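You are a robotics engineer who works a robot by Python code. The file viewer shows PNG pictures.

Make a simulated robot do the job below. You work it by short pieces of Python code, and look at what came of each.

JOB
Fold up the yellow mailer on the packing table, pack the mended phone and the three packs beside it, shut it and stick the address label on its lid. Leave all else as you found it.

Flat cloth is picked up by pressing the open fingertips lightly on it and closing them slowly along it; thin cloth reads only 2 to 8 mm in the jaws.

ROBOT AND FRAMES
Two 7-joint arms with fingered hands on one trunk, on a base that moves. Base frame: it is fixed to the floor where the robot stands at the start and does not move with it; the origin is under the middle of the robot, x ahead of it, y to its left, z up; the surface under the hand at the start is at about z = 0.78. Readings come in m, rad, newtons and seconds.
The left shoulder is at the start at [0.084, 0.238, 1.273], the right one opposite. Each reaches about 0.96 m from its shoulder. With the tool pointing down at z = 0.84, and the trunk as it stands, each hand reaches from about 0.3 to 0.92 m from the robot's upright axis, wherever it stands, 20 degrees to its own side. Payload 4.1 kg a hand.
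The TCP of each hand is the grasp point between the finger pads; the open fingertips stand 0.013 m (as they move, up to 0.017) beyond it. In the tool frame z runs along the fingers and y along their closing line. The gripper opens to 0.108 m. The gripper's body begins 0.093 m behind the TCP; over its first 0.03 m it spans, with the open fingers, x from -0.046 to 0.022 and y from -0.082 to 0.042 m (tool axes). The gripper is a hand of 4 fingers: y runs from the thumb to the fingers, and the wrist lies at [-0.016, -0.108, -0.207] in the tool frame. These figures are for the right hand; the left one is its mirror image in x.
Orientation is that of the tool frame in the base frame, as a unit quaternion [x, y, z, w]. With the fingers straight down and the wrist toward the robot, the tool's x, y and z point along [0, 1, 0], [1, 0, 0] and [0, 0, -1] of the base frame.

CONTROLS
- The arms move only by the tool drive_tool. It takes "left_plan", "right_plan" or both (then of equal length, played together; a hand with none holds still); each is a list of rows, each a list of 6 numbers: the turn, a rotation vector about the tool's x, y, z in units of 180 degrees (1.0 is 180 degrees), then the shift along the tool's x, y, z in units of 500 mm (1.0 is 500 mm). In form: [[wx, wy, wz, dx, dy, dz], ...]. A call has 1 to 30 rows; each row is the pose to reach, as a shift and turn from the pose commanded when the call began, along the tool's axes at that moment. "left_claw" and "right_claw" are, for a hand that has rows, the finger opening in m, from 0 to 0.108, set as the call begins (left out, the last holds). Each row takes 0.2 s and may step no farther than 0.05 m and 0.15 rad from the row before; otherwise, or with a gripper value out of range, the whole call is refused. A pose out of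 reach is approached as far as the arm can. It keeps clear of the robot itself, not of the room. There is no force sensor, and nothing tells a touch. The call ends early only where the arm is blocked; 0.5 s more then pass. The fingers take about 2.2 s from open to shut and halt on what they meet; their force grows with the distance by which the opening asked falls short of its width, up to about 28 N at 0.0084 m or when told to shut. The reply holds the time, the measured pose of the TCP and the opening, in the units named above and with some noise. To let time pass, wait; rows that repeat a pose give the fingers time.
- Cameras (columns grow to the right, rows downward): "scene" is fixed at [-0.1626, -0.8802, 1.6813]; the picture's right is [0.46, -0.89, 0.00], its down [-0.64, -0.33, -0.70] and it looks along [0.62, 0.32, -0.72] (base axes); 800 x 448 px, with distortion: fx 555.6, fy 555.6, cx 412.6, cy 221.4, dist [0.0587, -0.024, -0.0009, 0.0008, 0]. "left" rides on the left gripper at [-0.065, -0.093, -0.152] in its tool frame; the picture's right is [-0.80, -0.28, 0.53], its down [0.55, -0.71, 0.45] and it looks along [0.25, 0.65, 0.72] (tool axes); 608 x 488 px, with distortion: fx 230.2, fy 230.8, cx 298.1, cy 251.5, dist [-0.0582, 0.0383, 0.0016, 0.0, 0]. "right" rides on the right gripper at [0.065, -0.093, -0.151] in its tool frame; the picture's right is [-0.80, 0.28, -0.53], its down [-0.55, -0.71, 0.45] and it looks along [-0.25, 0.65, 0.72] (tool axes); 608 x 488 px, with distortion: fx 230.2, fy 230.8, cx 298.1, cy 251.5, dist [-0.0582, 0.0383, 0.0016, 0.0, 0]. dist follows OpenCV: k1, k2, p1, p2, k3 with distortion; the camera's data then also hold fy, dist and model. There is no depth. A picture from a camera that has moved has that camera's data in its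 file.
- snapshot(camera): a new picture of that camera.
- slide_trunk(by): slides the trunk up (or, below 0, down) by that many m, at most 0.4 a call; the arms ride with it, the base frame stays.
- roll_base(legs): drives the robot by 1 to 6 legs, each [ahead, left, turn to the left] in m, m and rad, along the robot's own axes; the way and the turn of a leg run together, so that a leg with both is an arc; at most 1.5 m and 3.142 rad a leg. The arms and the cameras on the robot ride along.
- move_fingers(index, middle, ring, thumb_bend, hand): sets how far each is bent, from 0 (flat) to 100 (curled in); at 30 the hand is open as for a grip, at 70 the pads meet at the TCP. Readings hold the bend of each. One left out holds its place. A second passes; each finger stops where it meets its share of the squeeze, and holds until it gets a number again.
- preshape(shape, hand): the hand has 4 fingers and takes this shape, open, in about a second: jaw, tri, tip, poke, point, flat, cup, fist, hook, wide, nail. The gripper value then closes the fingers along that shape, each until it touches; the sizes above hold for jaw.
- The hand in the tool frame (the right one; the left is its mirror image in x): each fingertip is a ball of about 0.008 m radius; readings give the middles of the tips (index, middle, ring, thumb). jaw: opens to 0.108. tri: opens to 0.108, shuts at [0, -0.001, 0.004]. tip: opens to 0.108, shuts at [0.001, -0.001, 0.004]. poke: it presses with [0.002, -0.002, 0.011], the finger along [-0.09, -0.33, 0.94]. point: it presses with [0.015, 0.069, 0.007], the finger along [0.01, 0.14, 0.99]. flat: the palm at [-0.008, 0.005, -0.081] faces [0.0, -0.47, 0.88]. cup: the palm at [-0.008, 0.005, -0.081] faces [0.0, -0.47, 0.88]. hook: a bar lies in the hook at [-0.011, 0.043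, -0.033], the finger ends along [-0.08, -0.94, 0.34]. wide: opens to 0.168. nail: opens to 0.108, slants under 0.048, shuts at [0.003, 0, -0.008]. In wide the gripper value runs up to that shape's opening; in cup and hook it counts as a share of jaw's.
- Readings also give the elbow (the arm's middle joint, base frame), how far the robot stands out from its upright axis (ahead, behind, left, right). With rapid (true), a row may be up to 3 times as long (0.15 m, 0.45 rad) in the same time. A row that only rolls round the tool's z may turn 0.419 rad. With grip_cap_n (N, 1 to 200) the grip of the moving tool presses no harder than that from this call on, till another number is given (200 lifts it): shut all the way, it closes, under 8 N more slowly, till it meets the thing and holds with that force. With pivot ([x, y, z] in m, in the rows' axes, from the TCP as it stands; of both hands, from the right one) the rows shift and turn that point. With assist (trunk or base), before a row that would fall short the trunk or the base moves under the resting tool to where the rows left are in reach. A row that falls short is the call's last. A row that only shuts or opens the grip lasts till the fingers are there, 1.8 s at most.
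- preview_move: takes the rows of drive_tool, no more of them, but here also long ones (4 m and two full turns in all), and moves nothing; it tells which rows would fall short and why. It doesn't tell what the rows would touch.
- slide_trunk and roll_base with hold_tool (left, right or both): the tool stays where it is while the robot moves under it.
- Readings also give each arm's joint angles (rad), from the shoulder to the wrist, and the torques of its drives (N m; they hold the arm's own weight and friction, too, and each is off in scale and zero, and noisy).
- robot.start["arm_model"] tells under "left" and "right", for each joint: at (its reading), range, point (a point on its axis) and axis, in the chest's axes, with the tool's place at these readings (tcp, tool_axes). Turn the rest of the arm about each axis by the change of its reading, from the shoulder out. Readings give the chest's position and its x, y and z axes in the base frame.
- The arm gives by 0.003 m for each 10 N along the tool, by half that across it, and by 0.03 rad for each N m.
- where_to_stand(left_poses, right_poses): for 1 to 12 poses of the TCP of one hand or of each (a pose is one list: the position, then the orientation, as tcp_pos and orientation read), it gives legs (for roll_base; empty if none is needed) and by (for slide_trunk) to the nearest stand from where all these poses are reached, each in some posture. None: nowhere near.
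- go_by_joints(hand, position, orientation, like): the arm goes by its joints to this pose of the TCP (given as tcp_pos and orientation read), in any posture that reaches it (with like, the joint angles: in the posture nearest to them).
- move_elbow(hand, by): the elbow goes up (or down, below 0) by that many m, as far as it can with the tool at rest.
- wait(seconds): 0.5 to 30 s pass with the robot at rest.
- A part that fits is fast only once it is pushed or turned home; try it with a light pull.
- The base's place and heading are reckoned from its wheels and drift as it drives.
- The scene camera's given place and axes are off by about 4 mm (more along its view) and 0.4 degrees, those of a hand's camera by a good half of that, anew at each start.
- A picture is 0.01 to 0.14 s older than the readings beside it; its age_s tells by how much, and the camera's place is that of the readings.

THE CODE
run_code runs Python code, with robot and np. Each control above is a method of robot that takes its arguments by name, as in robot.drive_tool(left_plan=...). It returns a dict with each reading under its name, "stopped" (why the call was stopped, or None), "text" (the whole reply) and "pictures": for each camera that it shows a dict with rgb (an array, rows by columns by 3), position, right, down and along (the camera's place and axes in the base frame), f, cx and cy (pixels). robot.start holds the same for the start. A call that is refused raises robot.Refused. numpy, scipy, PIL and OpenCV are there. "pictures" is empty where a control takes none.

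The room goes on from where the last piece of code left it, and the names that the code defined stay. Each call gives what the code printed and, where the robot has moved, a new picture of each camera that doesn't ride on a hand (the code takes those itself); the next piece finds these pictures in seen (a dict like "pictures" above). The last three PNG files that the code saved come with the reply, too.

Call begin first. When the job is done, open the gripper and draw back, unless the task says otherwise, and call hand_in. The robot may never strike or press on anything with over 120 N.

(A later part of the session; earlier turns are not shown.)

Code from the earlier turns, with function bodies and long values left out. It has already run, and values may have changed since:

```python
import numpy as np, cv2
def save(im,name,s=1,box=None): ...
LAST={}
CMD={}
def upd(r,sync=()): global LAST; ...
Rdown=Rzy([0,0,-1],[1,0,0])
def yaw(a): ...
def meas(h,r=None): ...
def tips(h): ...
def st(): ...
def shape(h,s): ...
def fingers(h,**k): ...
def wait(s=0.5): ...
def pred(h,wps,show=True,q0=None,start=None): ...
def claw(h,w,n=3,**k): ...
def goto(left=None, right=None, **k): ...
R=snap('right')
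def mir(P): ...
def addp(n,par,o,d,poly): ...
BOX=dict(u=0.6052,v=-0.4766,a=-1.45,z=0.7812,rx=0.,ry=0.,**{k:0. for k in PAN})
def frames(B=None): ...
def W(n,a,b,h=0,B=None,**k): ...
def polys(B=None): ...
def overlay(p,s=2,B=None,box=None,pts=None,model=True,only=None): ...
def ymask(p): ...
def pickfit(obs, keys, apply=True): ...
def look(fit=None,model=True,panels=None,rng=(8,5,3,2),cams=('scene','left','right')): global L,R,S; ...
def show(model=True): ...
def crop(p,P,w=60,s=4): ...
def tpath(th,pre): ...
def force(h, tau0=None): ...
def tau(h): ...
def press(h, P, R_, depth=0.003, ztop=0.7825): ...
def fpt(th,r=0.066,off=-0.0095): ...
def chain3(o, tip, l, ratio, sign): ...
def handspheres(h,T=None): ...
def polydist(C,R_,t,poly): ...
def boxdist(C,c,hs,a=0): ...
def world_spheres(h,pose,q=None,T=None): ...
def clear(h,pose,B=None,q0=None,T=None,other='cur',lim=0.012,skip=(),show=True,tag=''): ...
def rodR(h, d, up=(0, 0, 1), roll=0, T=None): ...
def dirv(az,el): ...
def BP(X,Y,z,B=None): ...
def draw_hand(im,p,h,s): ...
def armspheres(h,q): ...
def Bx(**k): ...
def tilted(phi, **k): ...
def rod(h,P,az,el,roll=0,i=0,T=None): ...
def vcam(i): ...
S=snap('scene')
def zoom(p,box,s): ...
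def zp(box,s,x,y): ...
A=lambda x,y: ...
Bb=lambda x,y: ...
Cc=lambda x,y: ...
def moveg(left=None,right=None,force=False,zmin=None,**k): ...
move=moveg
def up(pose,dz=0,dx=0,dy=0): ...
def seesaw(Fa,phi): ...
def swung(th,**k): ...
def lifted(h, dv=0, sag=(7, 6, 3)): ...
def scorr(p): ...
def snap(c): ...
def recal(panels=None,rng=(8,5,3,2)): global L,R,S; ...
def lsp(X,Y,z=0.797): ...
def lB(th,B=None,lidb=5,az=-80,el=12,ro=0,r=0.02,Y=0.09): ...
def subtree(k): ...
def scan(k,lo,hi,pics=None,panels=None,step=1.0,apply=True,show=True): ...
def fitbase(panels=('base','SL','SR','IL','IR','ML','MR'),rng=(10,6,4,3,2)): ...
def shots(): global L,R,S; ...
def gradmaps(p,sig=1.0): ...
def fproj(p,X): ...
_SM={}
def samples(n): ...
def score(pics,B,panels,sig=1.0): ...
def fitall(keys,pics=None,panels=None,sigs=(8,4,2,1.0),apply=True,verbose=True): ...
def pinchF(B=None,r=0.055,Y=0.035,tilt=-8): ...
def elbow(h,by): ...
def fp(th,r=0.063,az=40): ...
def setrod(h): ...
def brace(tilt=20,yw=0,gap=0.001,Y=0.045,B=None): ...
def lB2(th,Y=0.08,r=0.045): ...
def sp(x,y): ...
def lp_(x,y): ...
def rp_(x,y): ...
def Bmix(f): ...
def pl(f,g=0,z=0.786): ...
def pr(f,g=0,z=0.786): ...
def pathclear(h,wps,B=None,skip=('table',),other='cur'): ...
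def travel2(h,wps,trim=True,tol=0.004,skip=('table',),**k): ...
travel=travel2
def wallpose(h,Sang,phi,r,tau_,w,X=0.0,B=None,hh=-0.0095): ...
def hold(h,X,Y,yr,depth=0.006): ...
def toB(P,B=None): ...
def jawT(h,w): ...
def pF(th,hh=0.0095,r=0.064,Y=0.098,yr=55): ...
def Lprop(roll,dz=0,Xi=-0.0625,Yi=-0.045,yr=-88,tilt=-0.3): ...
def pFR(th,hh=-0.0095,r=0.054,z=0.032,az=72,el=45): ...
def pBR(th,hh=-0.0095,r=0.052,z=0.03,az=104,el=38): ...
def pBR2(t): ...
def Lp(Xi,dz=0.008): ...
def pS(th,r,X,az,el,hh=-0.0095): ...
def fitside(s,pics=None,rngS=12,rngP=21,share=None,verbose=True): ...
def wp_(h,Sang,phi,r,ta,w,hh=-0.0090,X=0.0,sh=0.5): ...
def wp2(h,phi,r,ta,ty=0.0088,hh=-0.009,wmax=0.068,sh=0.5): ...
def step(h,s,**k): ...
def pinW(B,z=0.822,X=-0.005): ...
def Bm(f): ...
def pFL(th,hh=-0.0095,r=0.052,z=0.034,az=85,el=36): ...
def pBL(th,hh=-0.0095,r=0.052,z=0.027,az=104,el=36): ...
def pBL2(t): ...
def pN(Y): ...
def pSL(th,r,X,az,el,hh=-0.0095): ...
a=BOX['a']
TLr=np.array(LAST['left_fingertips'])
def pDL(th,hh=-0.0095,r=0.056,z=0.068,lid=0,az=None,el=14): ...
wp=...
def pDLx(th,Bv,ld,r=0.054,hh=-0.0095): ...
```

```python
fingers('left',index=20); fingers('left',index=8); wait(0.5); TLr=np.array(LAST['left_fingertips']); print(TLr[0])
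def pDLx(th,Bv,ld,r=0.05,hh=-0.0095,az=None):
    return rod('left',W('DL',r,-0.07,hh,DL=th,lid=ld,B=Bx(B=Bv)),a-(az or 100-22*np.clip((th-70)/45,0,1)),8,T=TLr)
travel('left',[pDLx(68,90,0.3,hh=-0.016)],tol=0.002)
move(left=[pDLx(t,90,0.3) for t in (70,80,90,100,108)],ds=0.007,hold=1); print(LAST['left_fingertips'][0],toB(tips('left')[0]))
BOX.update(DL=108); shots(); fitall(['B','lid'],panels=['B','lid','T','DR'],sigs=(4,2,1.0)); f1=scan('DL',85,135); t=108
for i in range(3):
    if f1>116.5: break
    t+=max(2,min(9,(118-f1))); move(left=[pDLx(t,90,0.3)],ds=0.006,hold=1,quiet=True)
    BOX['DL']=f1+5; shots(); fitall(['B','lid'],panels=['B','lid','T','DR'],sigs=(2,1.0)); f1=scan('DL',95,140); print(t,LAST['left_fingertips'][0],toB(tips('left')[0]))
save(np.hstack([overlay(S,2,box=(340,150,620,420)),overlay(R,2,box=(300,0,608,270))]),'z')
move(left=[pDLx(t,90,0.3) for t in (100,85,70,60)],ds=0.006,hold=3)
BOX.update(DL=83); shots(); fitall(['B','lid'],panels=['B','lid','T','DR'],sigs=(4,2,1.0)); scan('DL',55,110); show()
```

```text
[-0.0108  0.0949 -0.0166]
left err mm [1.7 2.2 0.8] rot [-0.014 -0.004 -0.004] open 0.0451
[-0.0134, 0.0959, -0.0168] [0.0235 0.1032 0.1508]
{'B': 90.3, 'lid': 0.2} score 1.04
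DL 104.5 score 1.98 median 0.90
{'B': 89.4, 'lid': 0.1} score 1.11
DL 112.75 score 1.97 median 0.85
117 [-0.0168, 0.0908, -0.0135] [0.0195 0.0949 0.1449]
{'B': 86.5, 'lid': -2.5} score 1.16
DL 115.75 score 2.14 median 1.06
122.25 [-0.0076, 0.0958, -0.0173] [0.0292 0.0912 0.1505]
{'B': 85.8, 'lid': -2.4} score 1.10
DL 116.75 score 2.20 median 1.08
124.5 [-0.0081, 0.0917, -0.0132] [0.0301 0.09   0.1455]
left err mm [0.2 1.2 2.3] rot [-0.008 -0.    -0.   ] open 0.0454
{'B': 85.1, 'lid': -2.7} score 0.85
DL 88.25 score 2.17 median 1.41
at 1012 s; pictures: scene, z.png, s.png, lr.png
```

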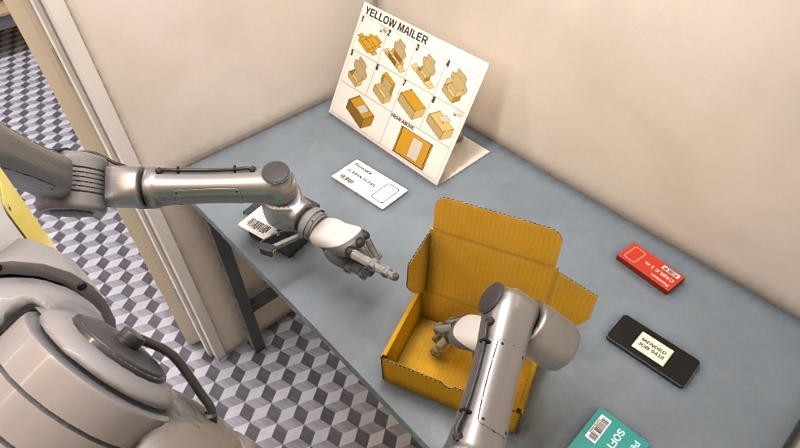

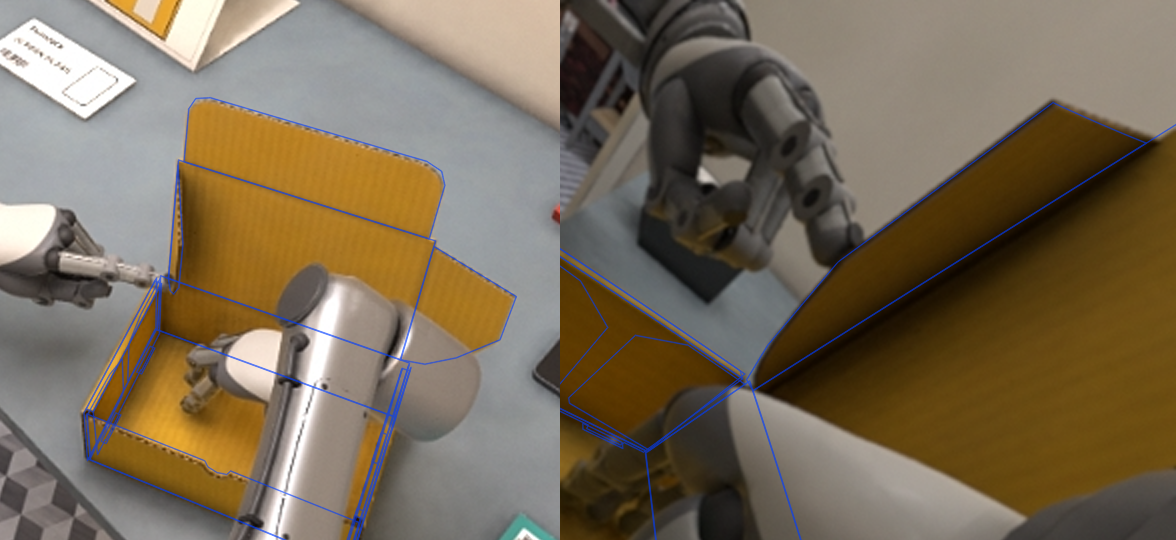

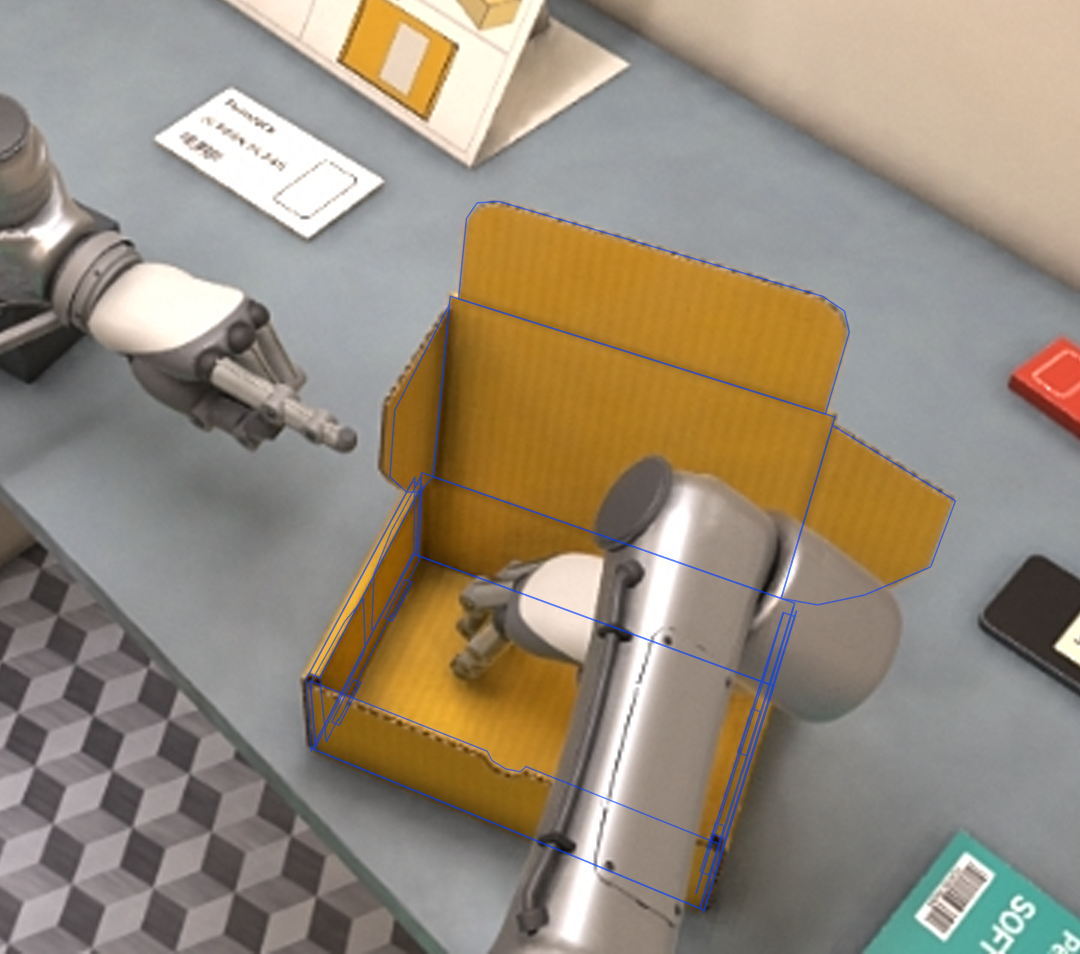

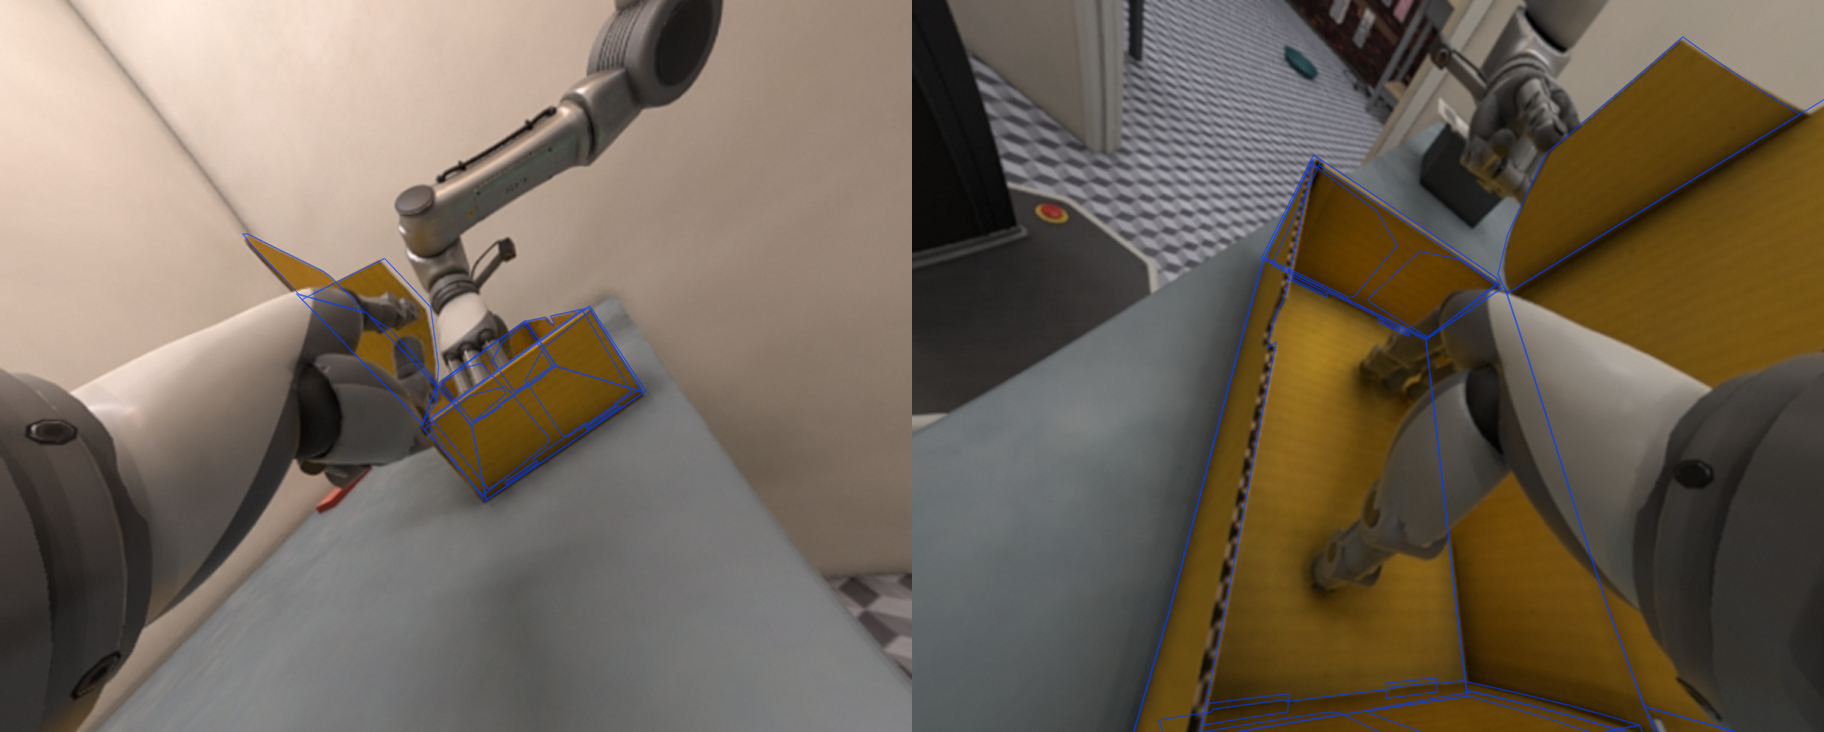

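```python
BOX['DL']=82
travel('left',[rod('left',BP(0.0,0.26,0.96),a-80,25)],trim=False,tol=0.002)
travel('left',[(np.array([0.45,-0.17,0.95]),yaw(-50)*Rdown)],trim=False,tol=0.002)
shape('left','jaw')
move(right=up(CMD['right'],0.02),quiet=True); claw('right',0.045,3)
travel('right',[(BP(-0.005,-0.02,0.89),yaw(a+80)*Rdown),(BP(-0.008,-0.115,0.89),yaw(a+88)*Rdown)],trim=False,tol=0.002)
shots(); fitall(['u','v','a','B','lid','F','DL'],sigs=(2,1.0)); a=BOX['a']; show()
```

```text
{'u': 0.549, 'v': -0.6038, 'a': 21.3, 'B': 84.9, 'lid': -2.5, 'F': 89.3, 'DL': 80.4} score 1.27
at 1024 s; pictures: scene, s.png, lr.png
```

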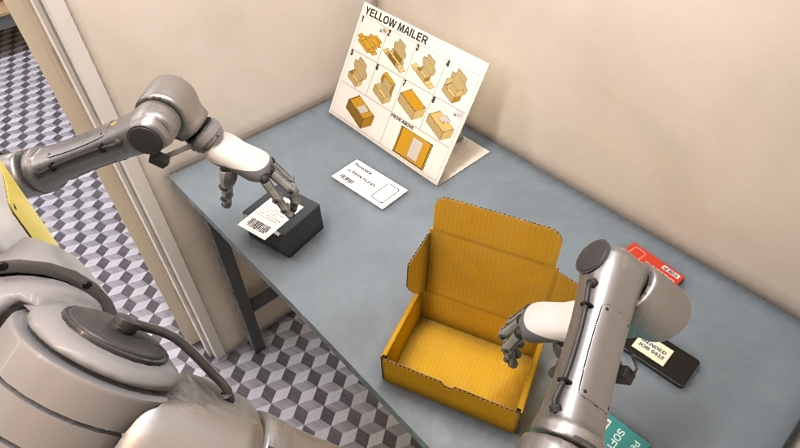

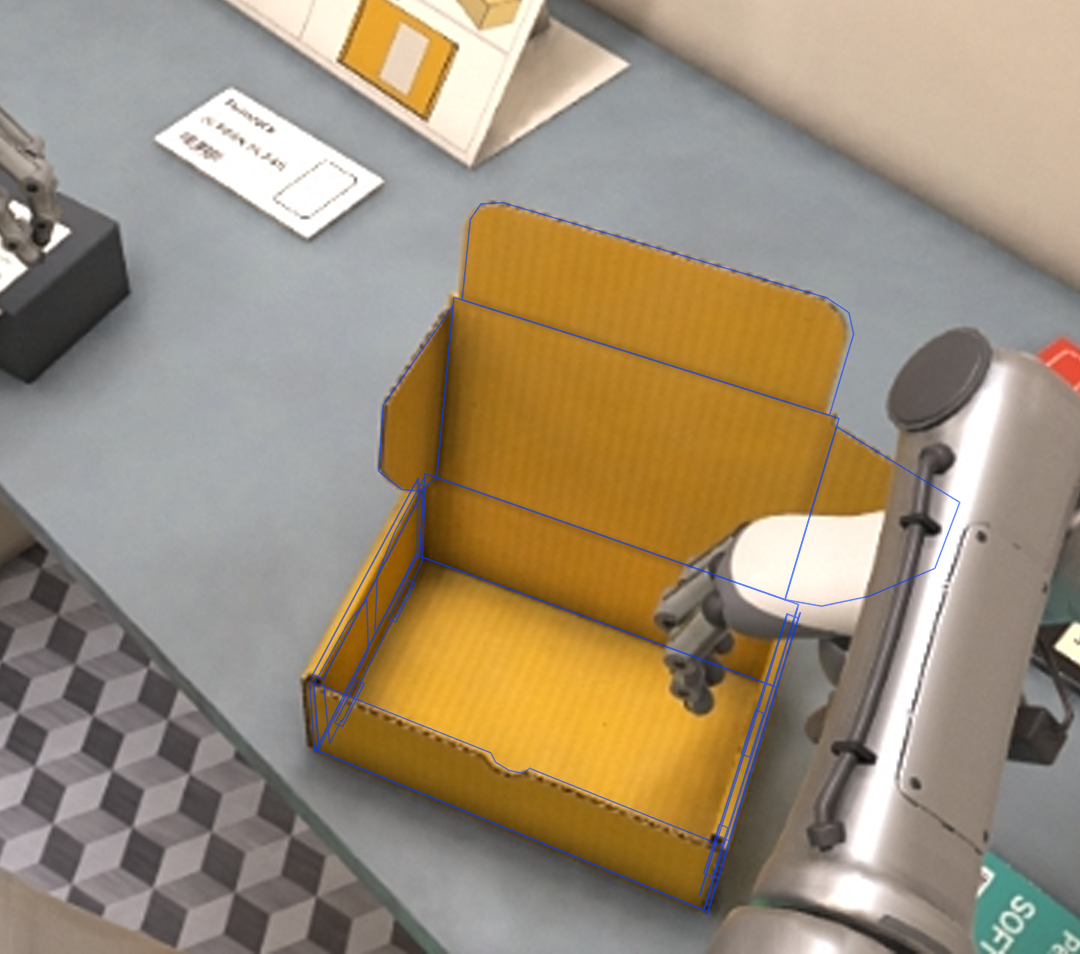

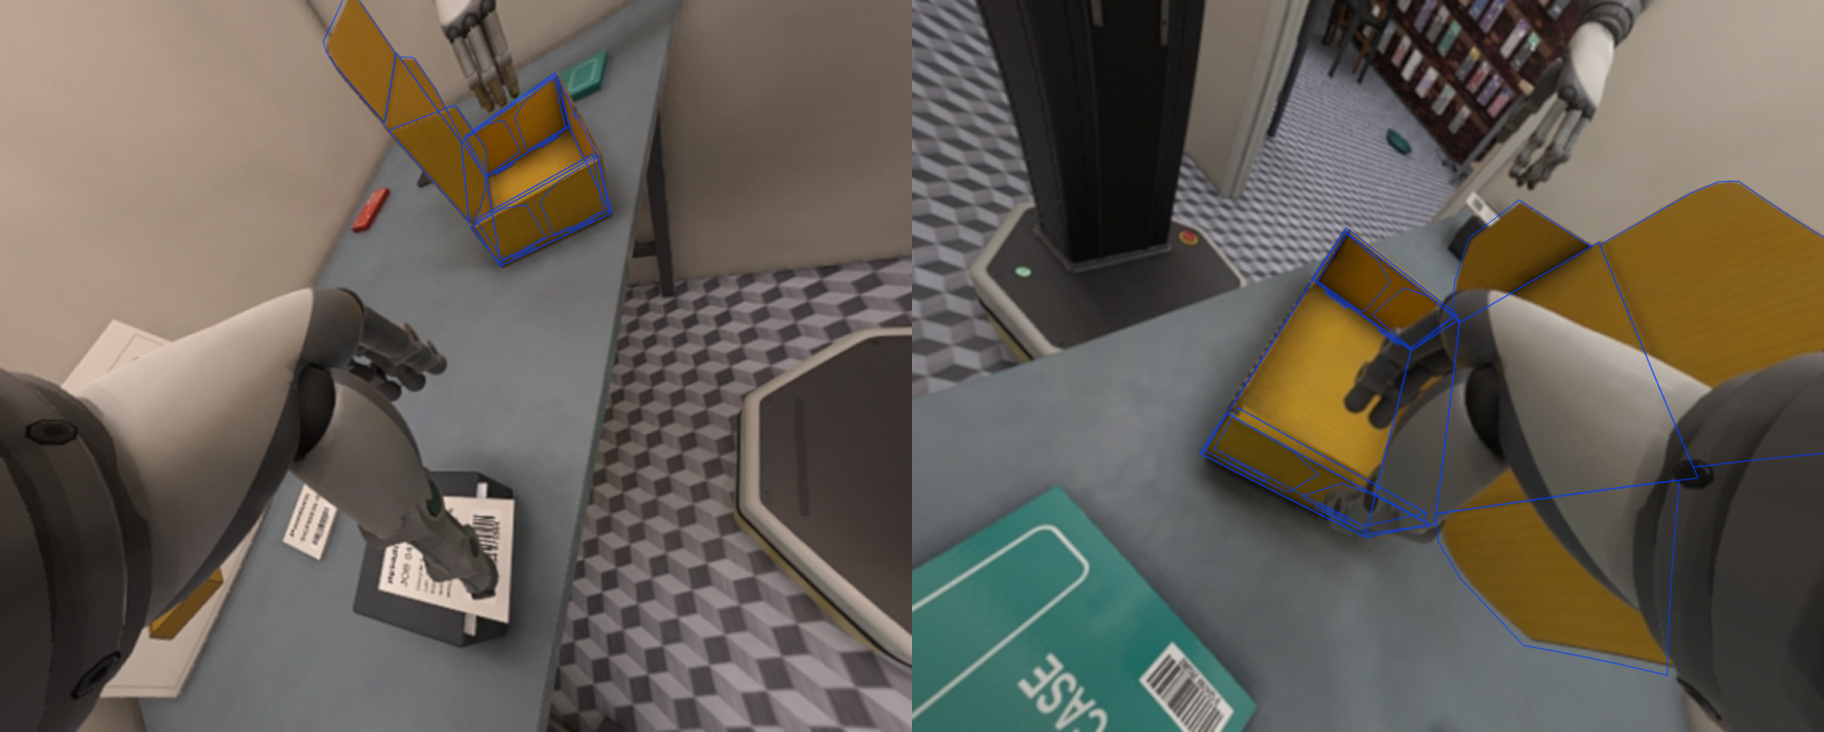

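```python
BOX.update(v=-0.6025,a=21.0); a=BOX['a']
def pinW(B,z=0.822,X=-0.005): return (BP(X,-0.1160,z,B),yaw(B['a']+90)*Rdown)
goto(right=[up(pinW(BOX),0.06),pinW(BOX)],ds=0.015,quiet=True)
claw('right',0.02,2); claw('right',0.0,4,grip_cap_n=20); print(LAST['right_opening'],np.round(toB(tips('right')),4))
B0=dict(BOX); B1=Bx(u=0.57,v=-0.465,a=-20)
def Bm(f): return {**B0,**{k:B0[k]*(1-f)+B1[k]*f for k in 'uva'}}
for f in (0.25,0.5,0.75,1.0):
    ps=up(pinW(Bm(f)),0.0005)
    if pred('right',ps,show=False)['out']<-0.91: elbow('right',-0.05)
    move(right=ps,ds=0.01,dr=0.035,quiet=True)
claw('right',0.04,4); move(right=up(CMD['right'],0.075),ds=0.02,quiet=True)
BOX.update(B1); BOX['a']+=4; shots(); fitall(['u','v','a'],sigs=(8,4,2,1.0)); fitall(['F','B','lid','DL'],sigs=(2,1.0)); a=BOX['a']; st(); show()
```

```text
0.004 [[-0.0132 -0.1063  0.0363]
 [ 0.005  -0.1065  0.0358]
 [ 0.0238 -0.1083  0.0387]
 [-0.0051 -0.1264  0.0381]]
{'u': 0.5761, 'v': -0.4697, 'a': -22.5} score 1.17
{'F': 89.5, 'B': 85.4, 'lid': -2.1, 'DL': 78.3} score 1.22
left [ 0.4512 -0.1712  0.9509] z [-0.    0.01 -1.  ] y [ 0.64 -0.77 -0.01] open 0.1058 q [-0.04  0.72 -0.31  2.39  0.8  -1.33 -0.1 ] elb [0.1  0.08 1.06]
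right [ 0.5278 -0.5705  0.8948] z [-0. -0. -1.] y [ 0.34  0.94 -0.01] open 0.0396 q [ 0.23  0.44 -0.37  1.99  0.91 -1.45 -0.58] elb [ 0.19 -0.8   1.02]
base [ 0.011 -0.41  -0.637] chestz 1.3515 t 1040.8
at 1041 s; pictures: scene, s.png, lr.png
```

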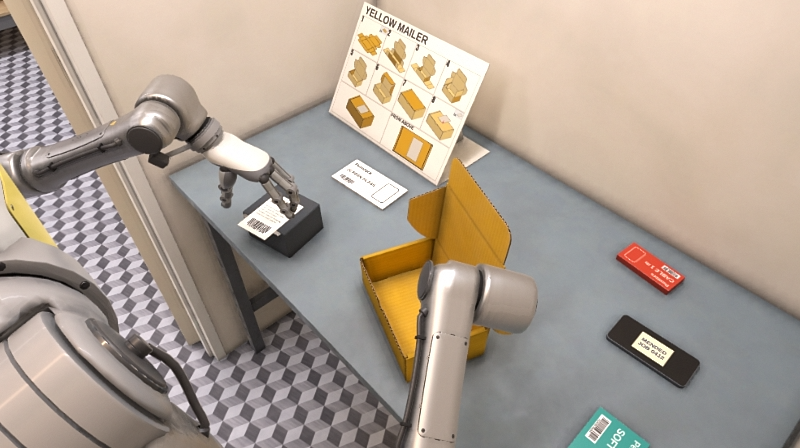

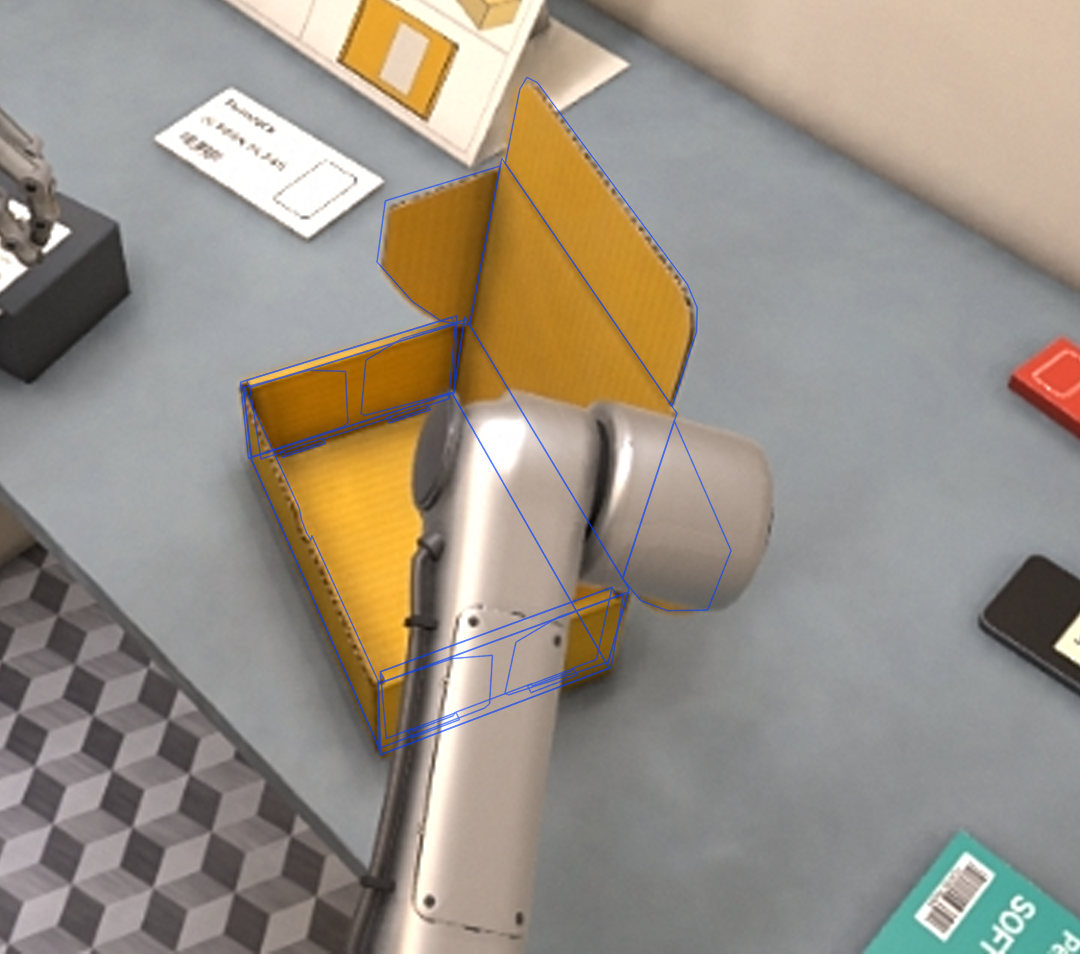

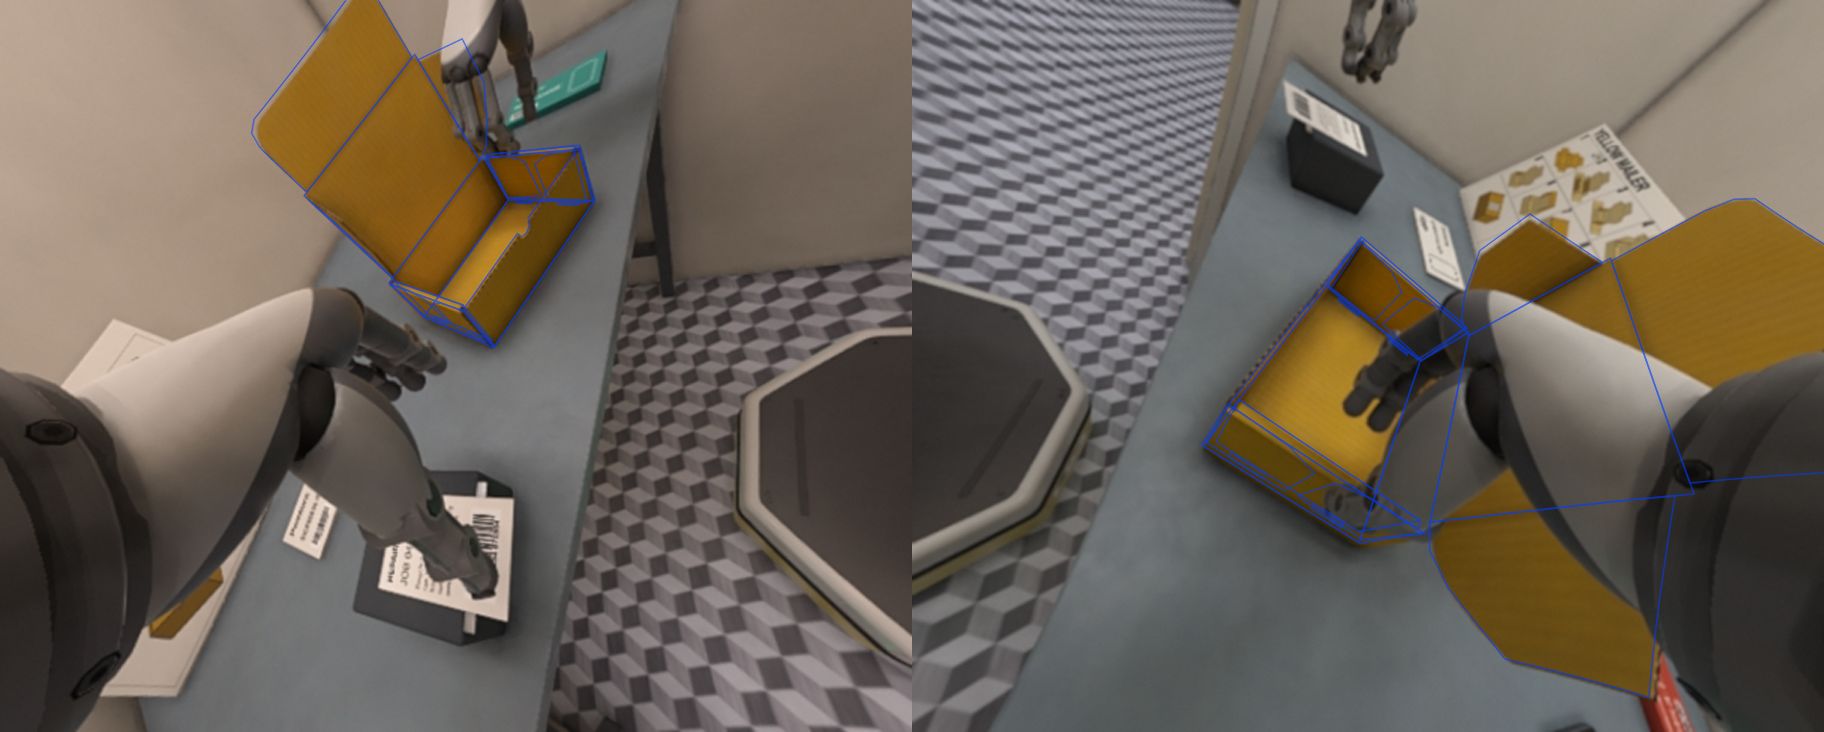

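```python
for s,sg in (('L',1),('R',-1)):
    addp('S'+s,'base',(0,0.1200*sg),(0,sg),[(0,-0.076),(0.080,-0.076),(0.080,0.076),(0,0.076)])
    addp('M'+s,'S'+s,(0.080,0),(1,0),[(0,-0.072),(0.009,-0.072),(0.009,0.072),(0,0.072)])
    addp('I'+s,'M'+s,(0.009,0),(1,0),[(0,-0.072),(0.078,-0.069),(0.078,0.069),(0,0.072)])
_SM.clear(); ALLP=['F','B','lid','T','DL','DR','SL','SR','IL','IR']
travel('right',[(BP(-0.03,-0.26,0.93),yaw(a+80)*Rdown)],trim=False,tol=0.002); setrod('right'); wait(0.5)
shots(); fitall(['u','v','a','F','B','lid','DL'],sigs=(2,1.0)); a=BOX['a']; show()
for yr,X in ((-72,-0.003),(-60,-0.012),(-50,-0.012)): clear('left',(BP(X,0.0,0.7945),yaw(a+yr)*Rdown),lim=0.03,skip=('table','base'),tag=str(yr))
TR=np.array(LAST['right_fingertips']); print(TR[0])
def pDR(th,Bv,ld,r=0.054,hh=-0.0095):
    return rod('right',W('DR',r,0.068,hh,DR=th,lid=ld,B=Bx(B=Bv)),a+112-34*np.clip((th-30)/85,0,1),12,T=TR)
for s in ((0,85,-2),(30,93,4),(90,90,0),(118,88,0)): clear('right',pDR(*s),Bx(DR=s[0],B=s[1],lid=s[2]),lim=0.02)
```

```text
{'u': 0.5768, 'v': -0.4698, 'a': -23.1, 'F': 88.6, 'B': 85.4, 'lid': -1.6, 'DL': 78.7} score 1.44
-72 left ik 0.000 marg 0.61 elb [ 0.34 -0.14  1.06] | DL-j6 -10, B-ringM 23, lid-ringP 26
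-60 left ik 0.000 marg 0.61 elb [ 0.31 -0.13  1.04] | DL-j6 20, B-ringM 22, F-thumbM 27, lid-ringP 28
-50 left ik 0.000 marg 0.59 elb [ 0.29 -0.14  1.03] | B-ringM 16, F-thumbM 19, lid-ringP 24
[ 0.0106  0.0844 -0.0063]
 right ik 0.023 marg 0.03 elb [ 0.39 -0.8   1.18] | DR-indexD 0
 right ik 0.000 marg 0.26 elb [ 0.28 -0.82  1.08] | DR-indexD 0
 right ik 0.000 marg 0.80 elb [ 0.12 -0.8   1.01] | DR-indexD 1
 right ik 0.000 marg 0.75 elb [ 0.09 -0.78  0.99] | DR-indexD 0
at 1047 s; pictures: scene, s.png, lr.png
```

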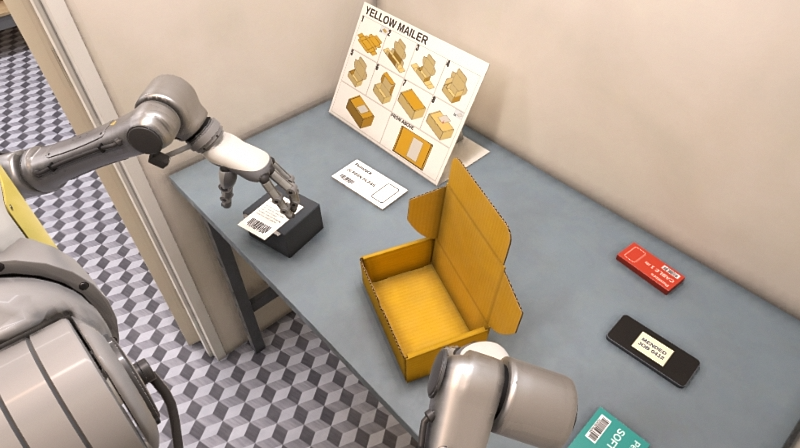

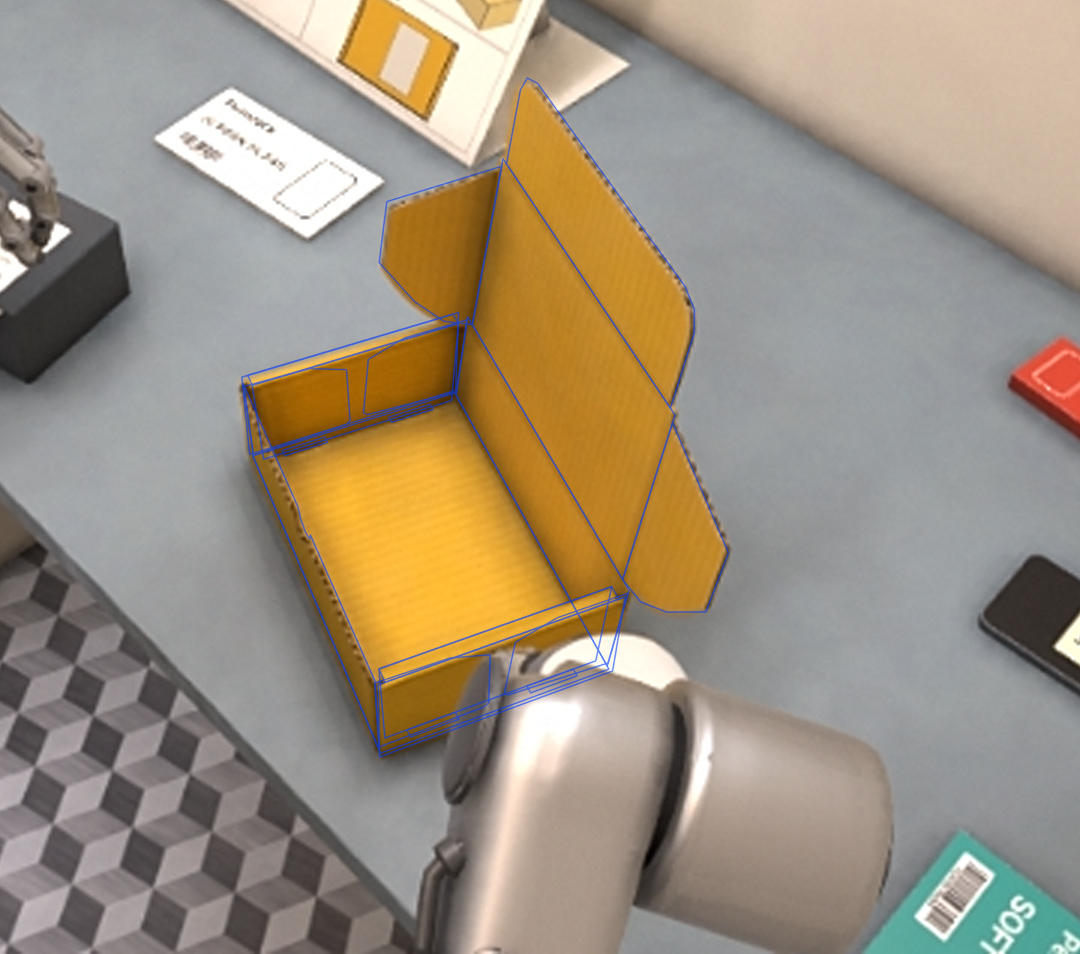

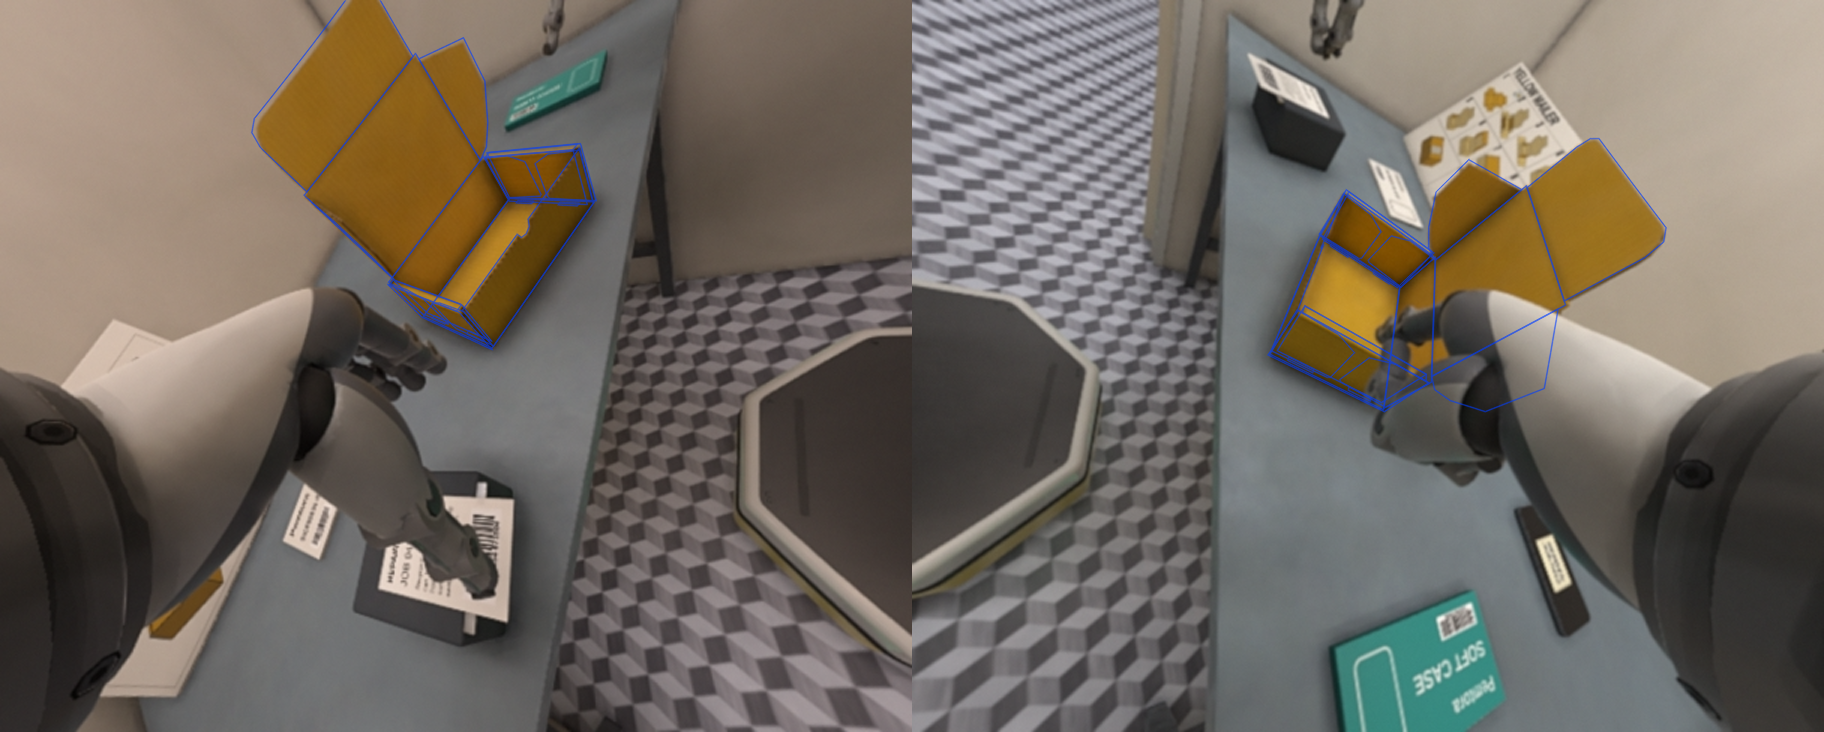

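```python
r=robot.slide_trunk(by=-0.07,hold_tool='both'); upd(r,('left','right')); print(r['stopped'])
fingers('right',index=8); wait(0.5); TR=np.array(LAST['right_fingertips']); print(TR[0])
def pDR(th,Bv,ld,r=0.054,hh=-0.0095):
    return rod('right',W('DR',r,0.068,hh,DR=th,lid=ld,B=Bx(B=Bv)),a+103-25*np.clip((th-30)/85,0,1),12,T=TR)
for s in ((0,85,-2),(30,93,4),(90,90,0),(118,88,0)): clear('right',pDR(*s),Bx(DR=s[0],B=s[1],lid=s[2]),lim=0.02)
RL=yaw(a-56)*Rdown
travel('left',[(BP(-0.06,0.06,0.92),yaw(a-40)*Rdown),(BP(-0.012,0.0,0.895),RL),(BP(-0.012,0.0,0.815),RL)],trim=False,tol=0.003)
hold('left',-0.012,0.0,-56,0.008)
clear('left',meas('left'),Bx(B=94,lid=6),lim=0.03,skip=('table','base'))
wp=[rod('right',BP(0.05,-0.225,0.935),a+95,20,T=TR),rod('right',BP(0.108,-0.215,0.928),a+103,12,T=TR),pDR(0,BOX['B'],BOX['lid'],hh=-0.022),pDR(0,BOX['B'],BOX['lid'],hh=-0.015)]
print(pathclear('right',wp)); pred('right',wp)
```

```text
None
[ 0.0112  0.0907 -0.0139]
 right ik 0.000 marg 0.42 elb [ 0.26 -0.84  1.01] | DR-indexD 0
 right ik 0.000 marg 0.48 elb [ 0.19 -0.84  0.98] | DR-indexD 0
 right ik 0.000 marg 0.68 elb [ 0.1  -0.81  0.94] | DR-indexD 1
 right ik 0.000 marg 0.58 elb [ 0.08 -0.78  0.92] | DR-indexD 0
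hold force [-0.3  1.2 14.6] tips z [0.7913 0.7907 0.796  0.7899]
 left ik 0.000 marg 0.66 elb [ 0.31 -0.12  0.97] | DL-j6 -2, B-ringP 11, lid-ringP 15, F-thumbM 25
(np.float64(0.004333340306262462), 'DR', 'indexD', array([ 0.608, -0.719,  0.855]))
right pred q [ 0.42  0.53  0.15  1.14  1.82 -1.63 -1.49] ikerr 0.0002 marg 0.22 elbV -0.88 elbZmin 0.98
at 1062 s; pictures: scene
```

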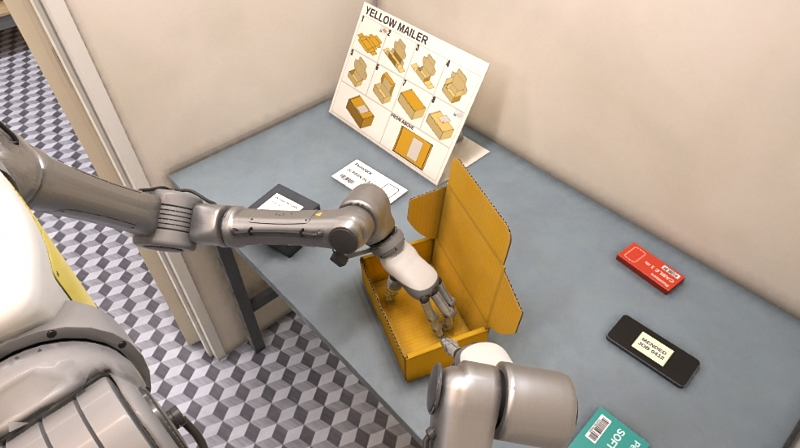

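```python
travel('right',wp,tol=0.002); print(toB(tips('right')[0]),LAST['right_fingertips'][0])
move(right=[pDR(*s) for s in ((0,86,-1),(5,90,1),(12,93,3),(22,94,4),(34,94,4),(46,94,4))],ds=0.007,hold=1); print(LAST['right_fingertips'][0],toB(tips('right')[0]))
BOX.update(DR=40,lid=4,B=93); shots(); fitall(['u','v','a'],panels=['F','SL','SR'],sigs=(2,1.0),apply=False); fitall(['B','lid'],panels=['B','lid','T'],sigs=(8,4,2,1.0)); scan('DR',5,90); show()
```

```text
[ 0.1021 -0.1623  0.1489] [0.012, 0.0954, -0.0171]
right err mm [ 0.6 -1.4 -0.6] rot [ 0.005  0.01  -0.007] open 0.0488
[0.0108, 0.101, -0.0213] [ 0.0301 -0.1505  0.1532]
{'u': 0.5788, 'v': -0.4655, 'a': -22.9} score 1.53
{'B': 96.1, 'lid': 3.7} score 0.83
DR 27.25 score 1.24 median 0.65
at 1074 s; pictures: scene, s.png, lr.png
```

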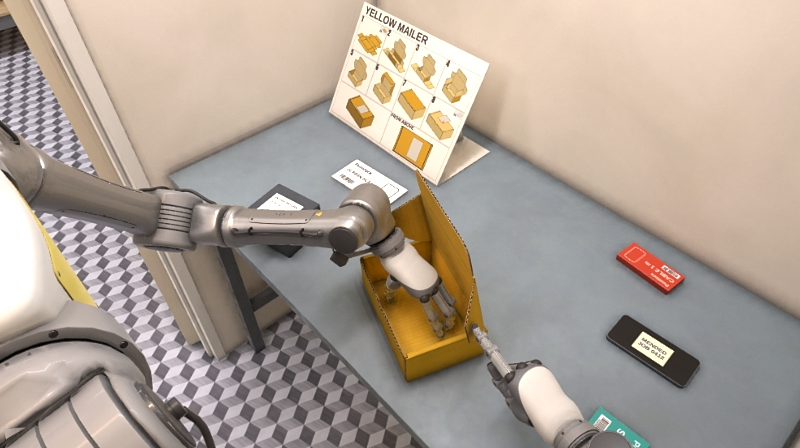

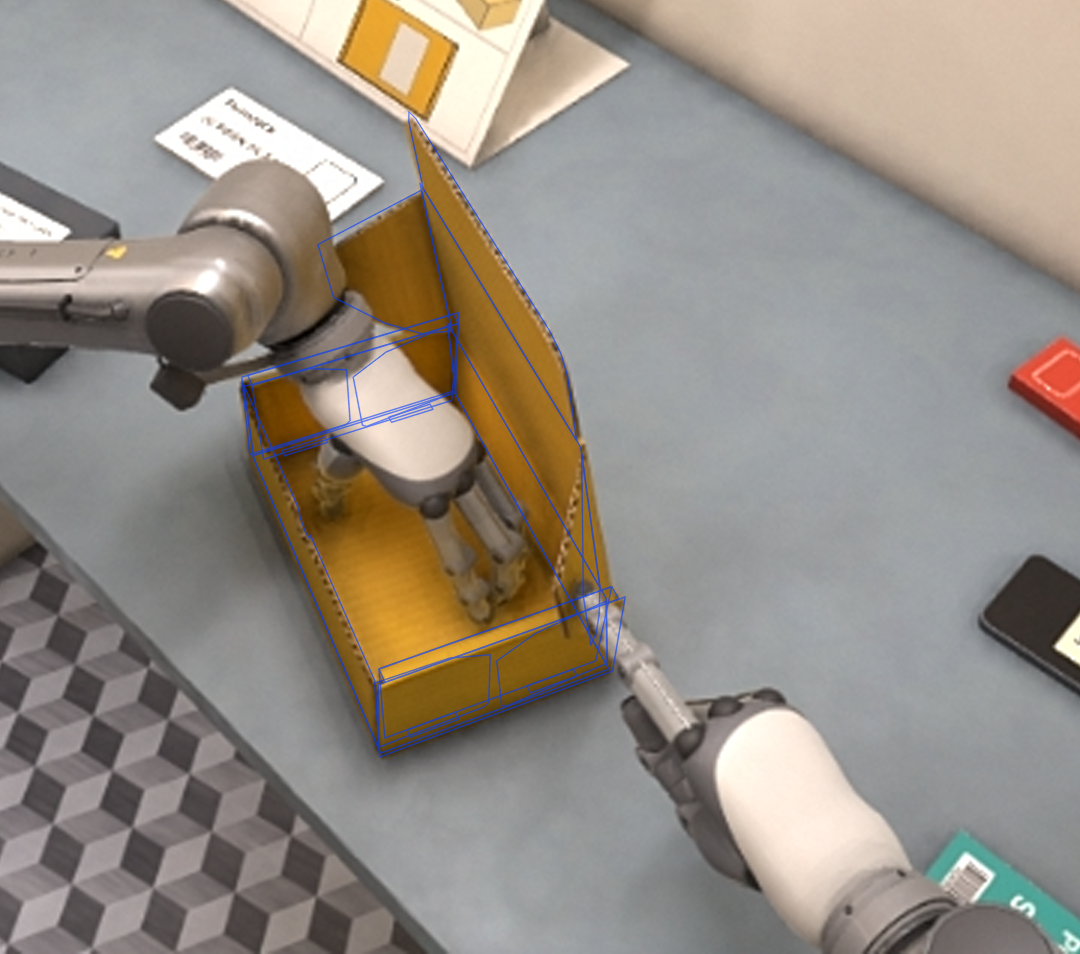

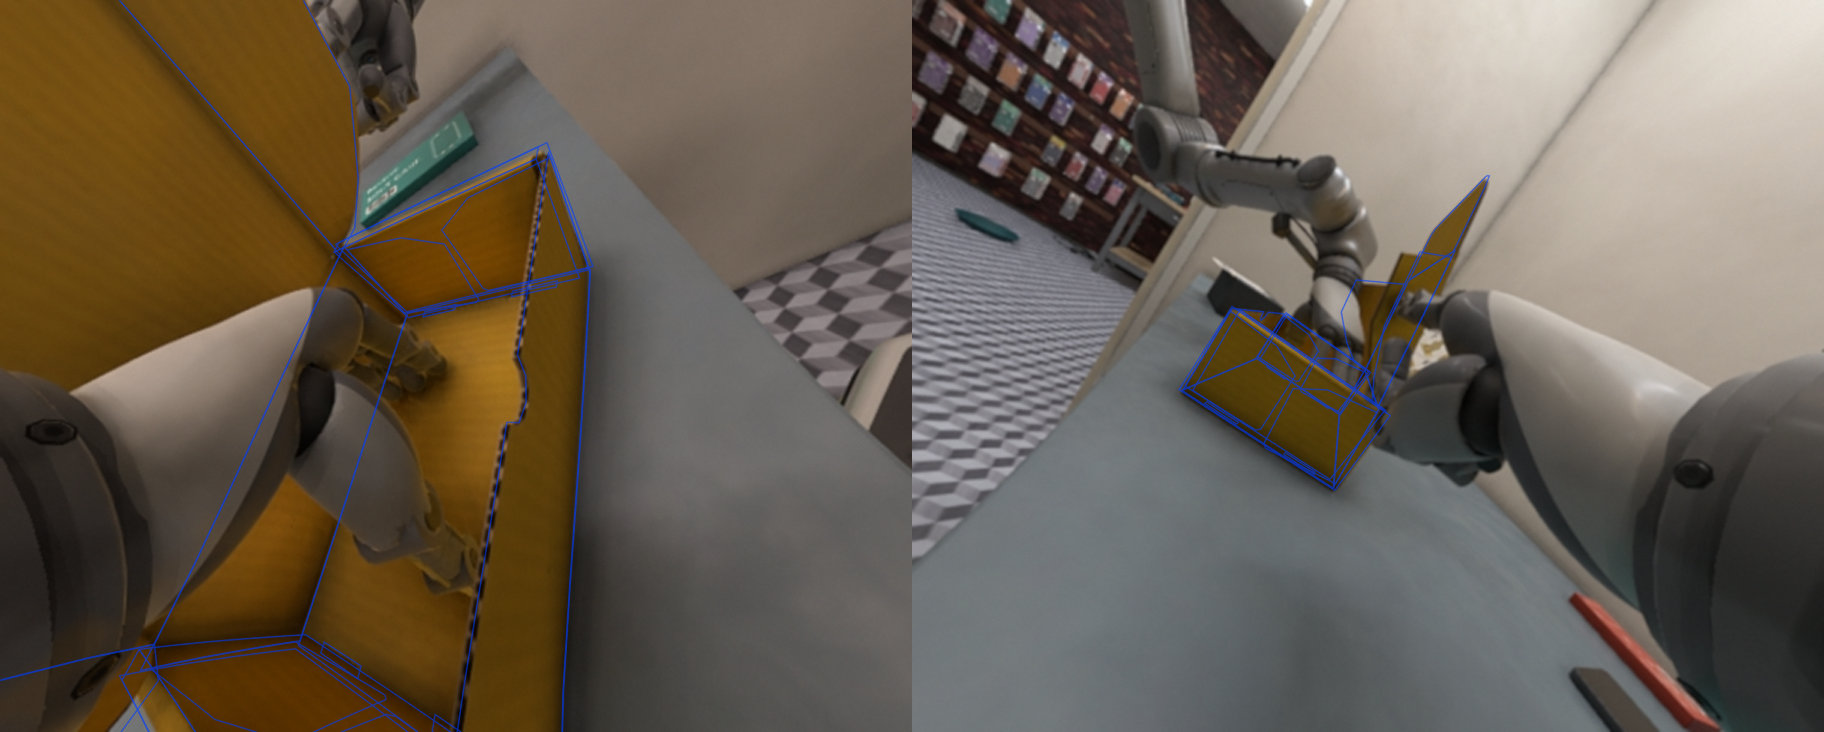

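```python
move(right=[pDR(*s,r=0.052) for s in ((56,94,4),(68,93.5,3),(80,92.5,2),(92,91,1),(104,90,0.5))],ds=0.007,hold=1); print(LAST['right_fingertips'][0],toB(tips('right')[0]))
BOX.update(DR=104,lid=1,B=92); shots(); fitall(['B','lid'],panels=['B','lid','T'],sigs=(8,4,2,1.0)); f1=scan('DR',75,135,pics=[S,R]); show()
```

```text
right err mm [-0.6 -0.  -0.8] rot [ 0.004  0.002 -0.004] open 0.0491
[0.0127, 0.1012, -0.0225] [ 0.02   -0.1028  0.1588]
{'B': 92.5, 'lid': 0.4} score 1.03
DR 100.75 score 0.83 median 0.71
at 1076 s; pictures: scene, s.png, lr.png
```

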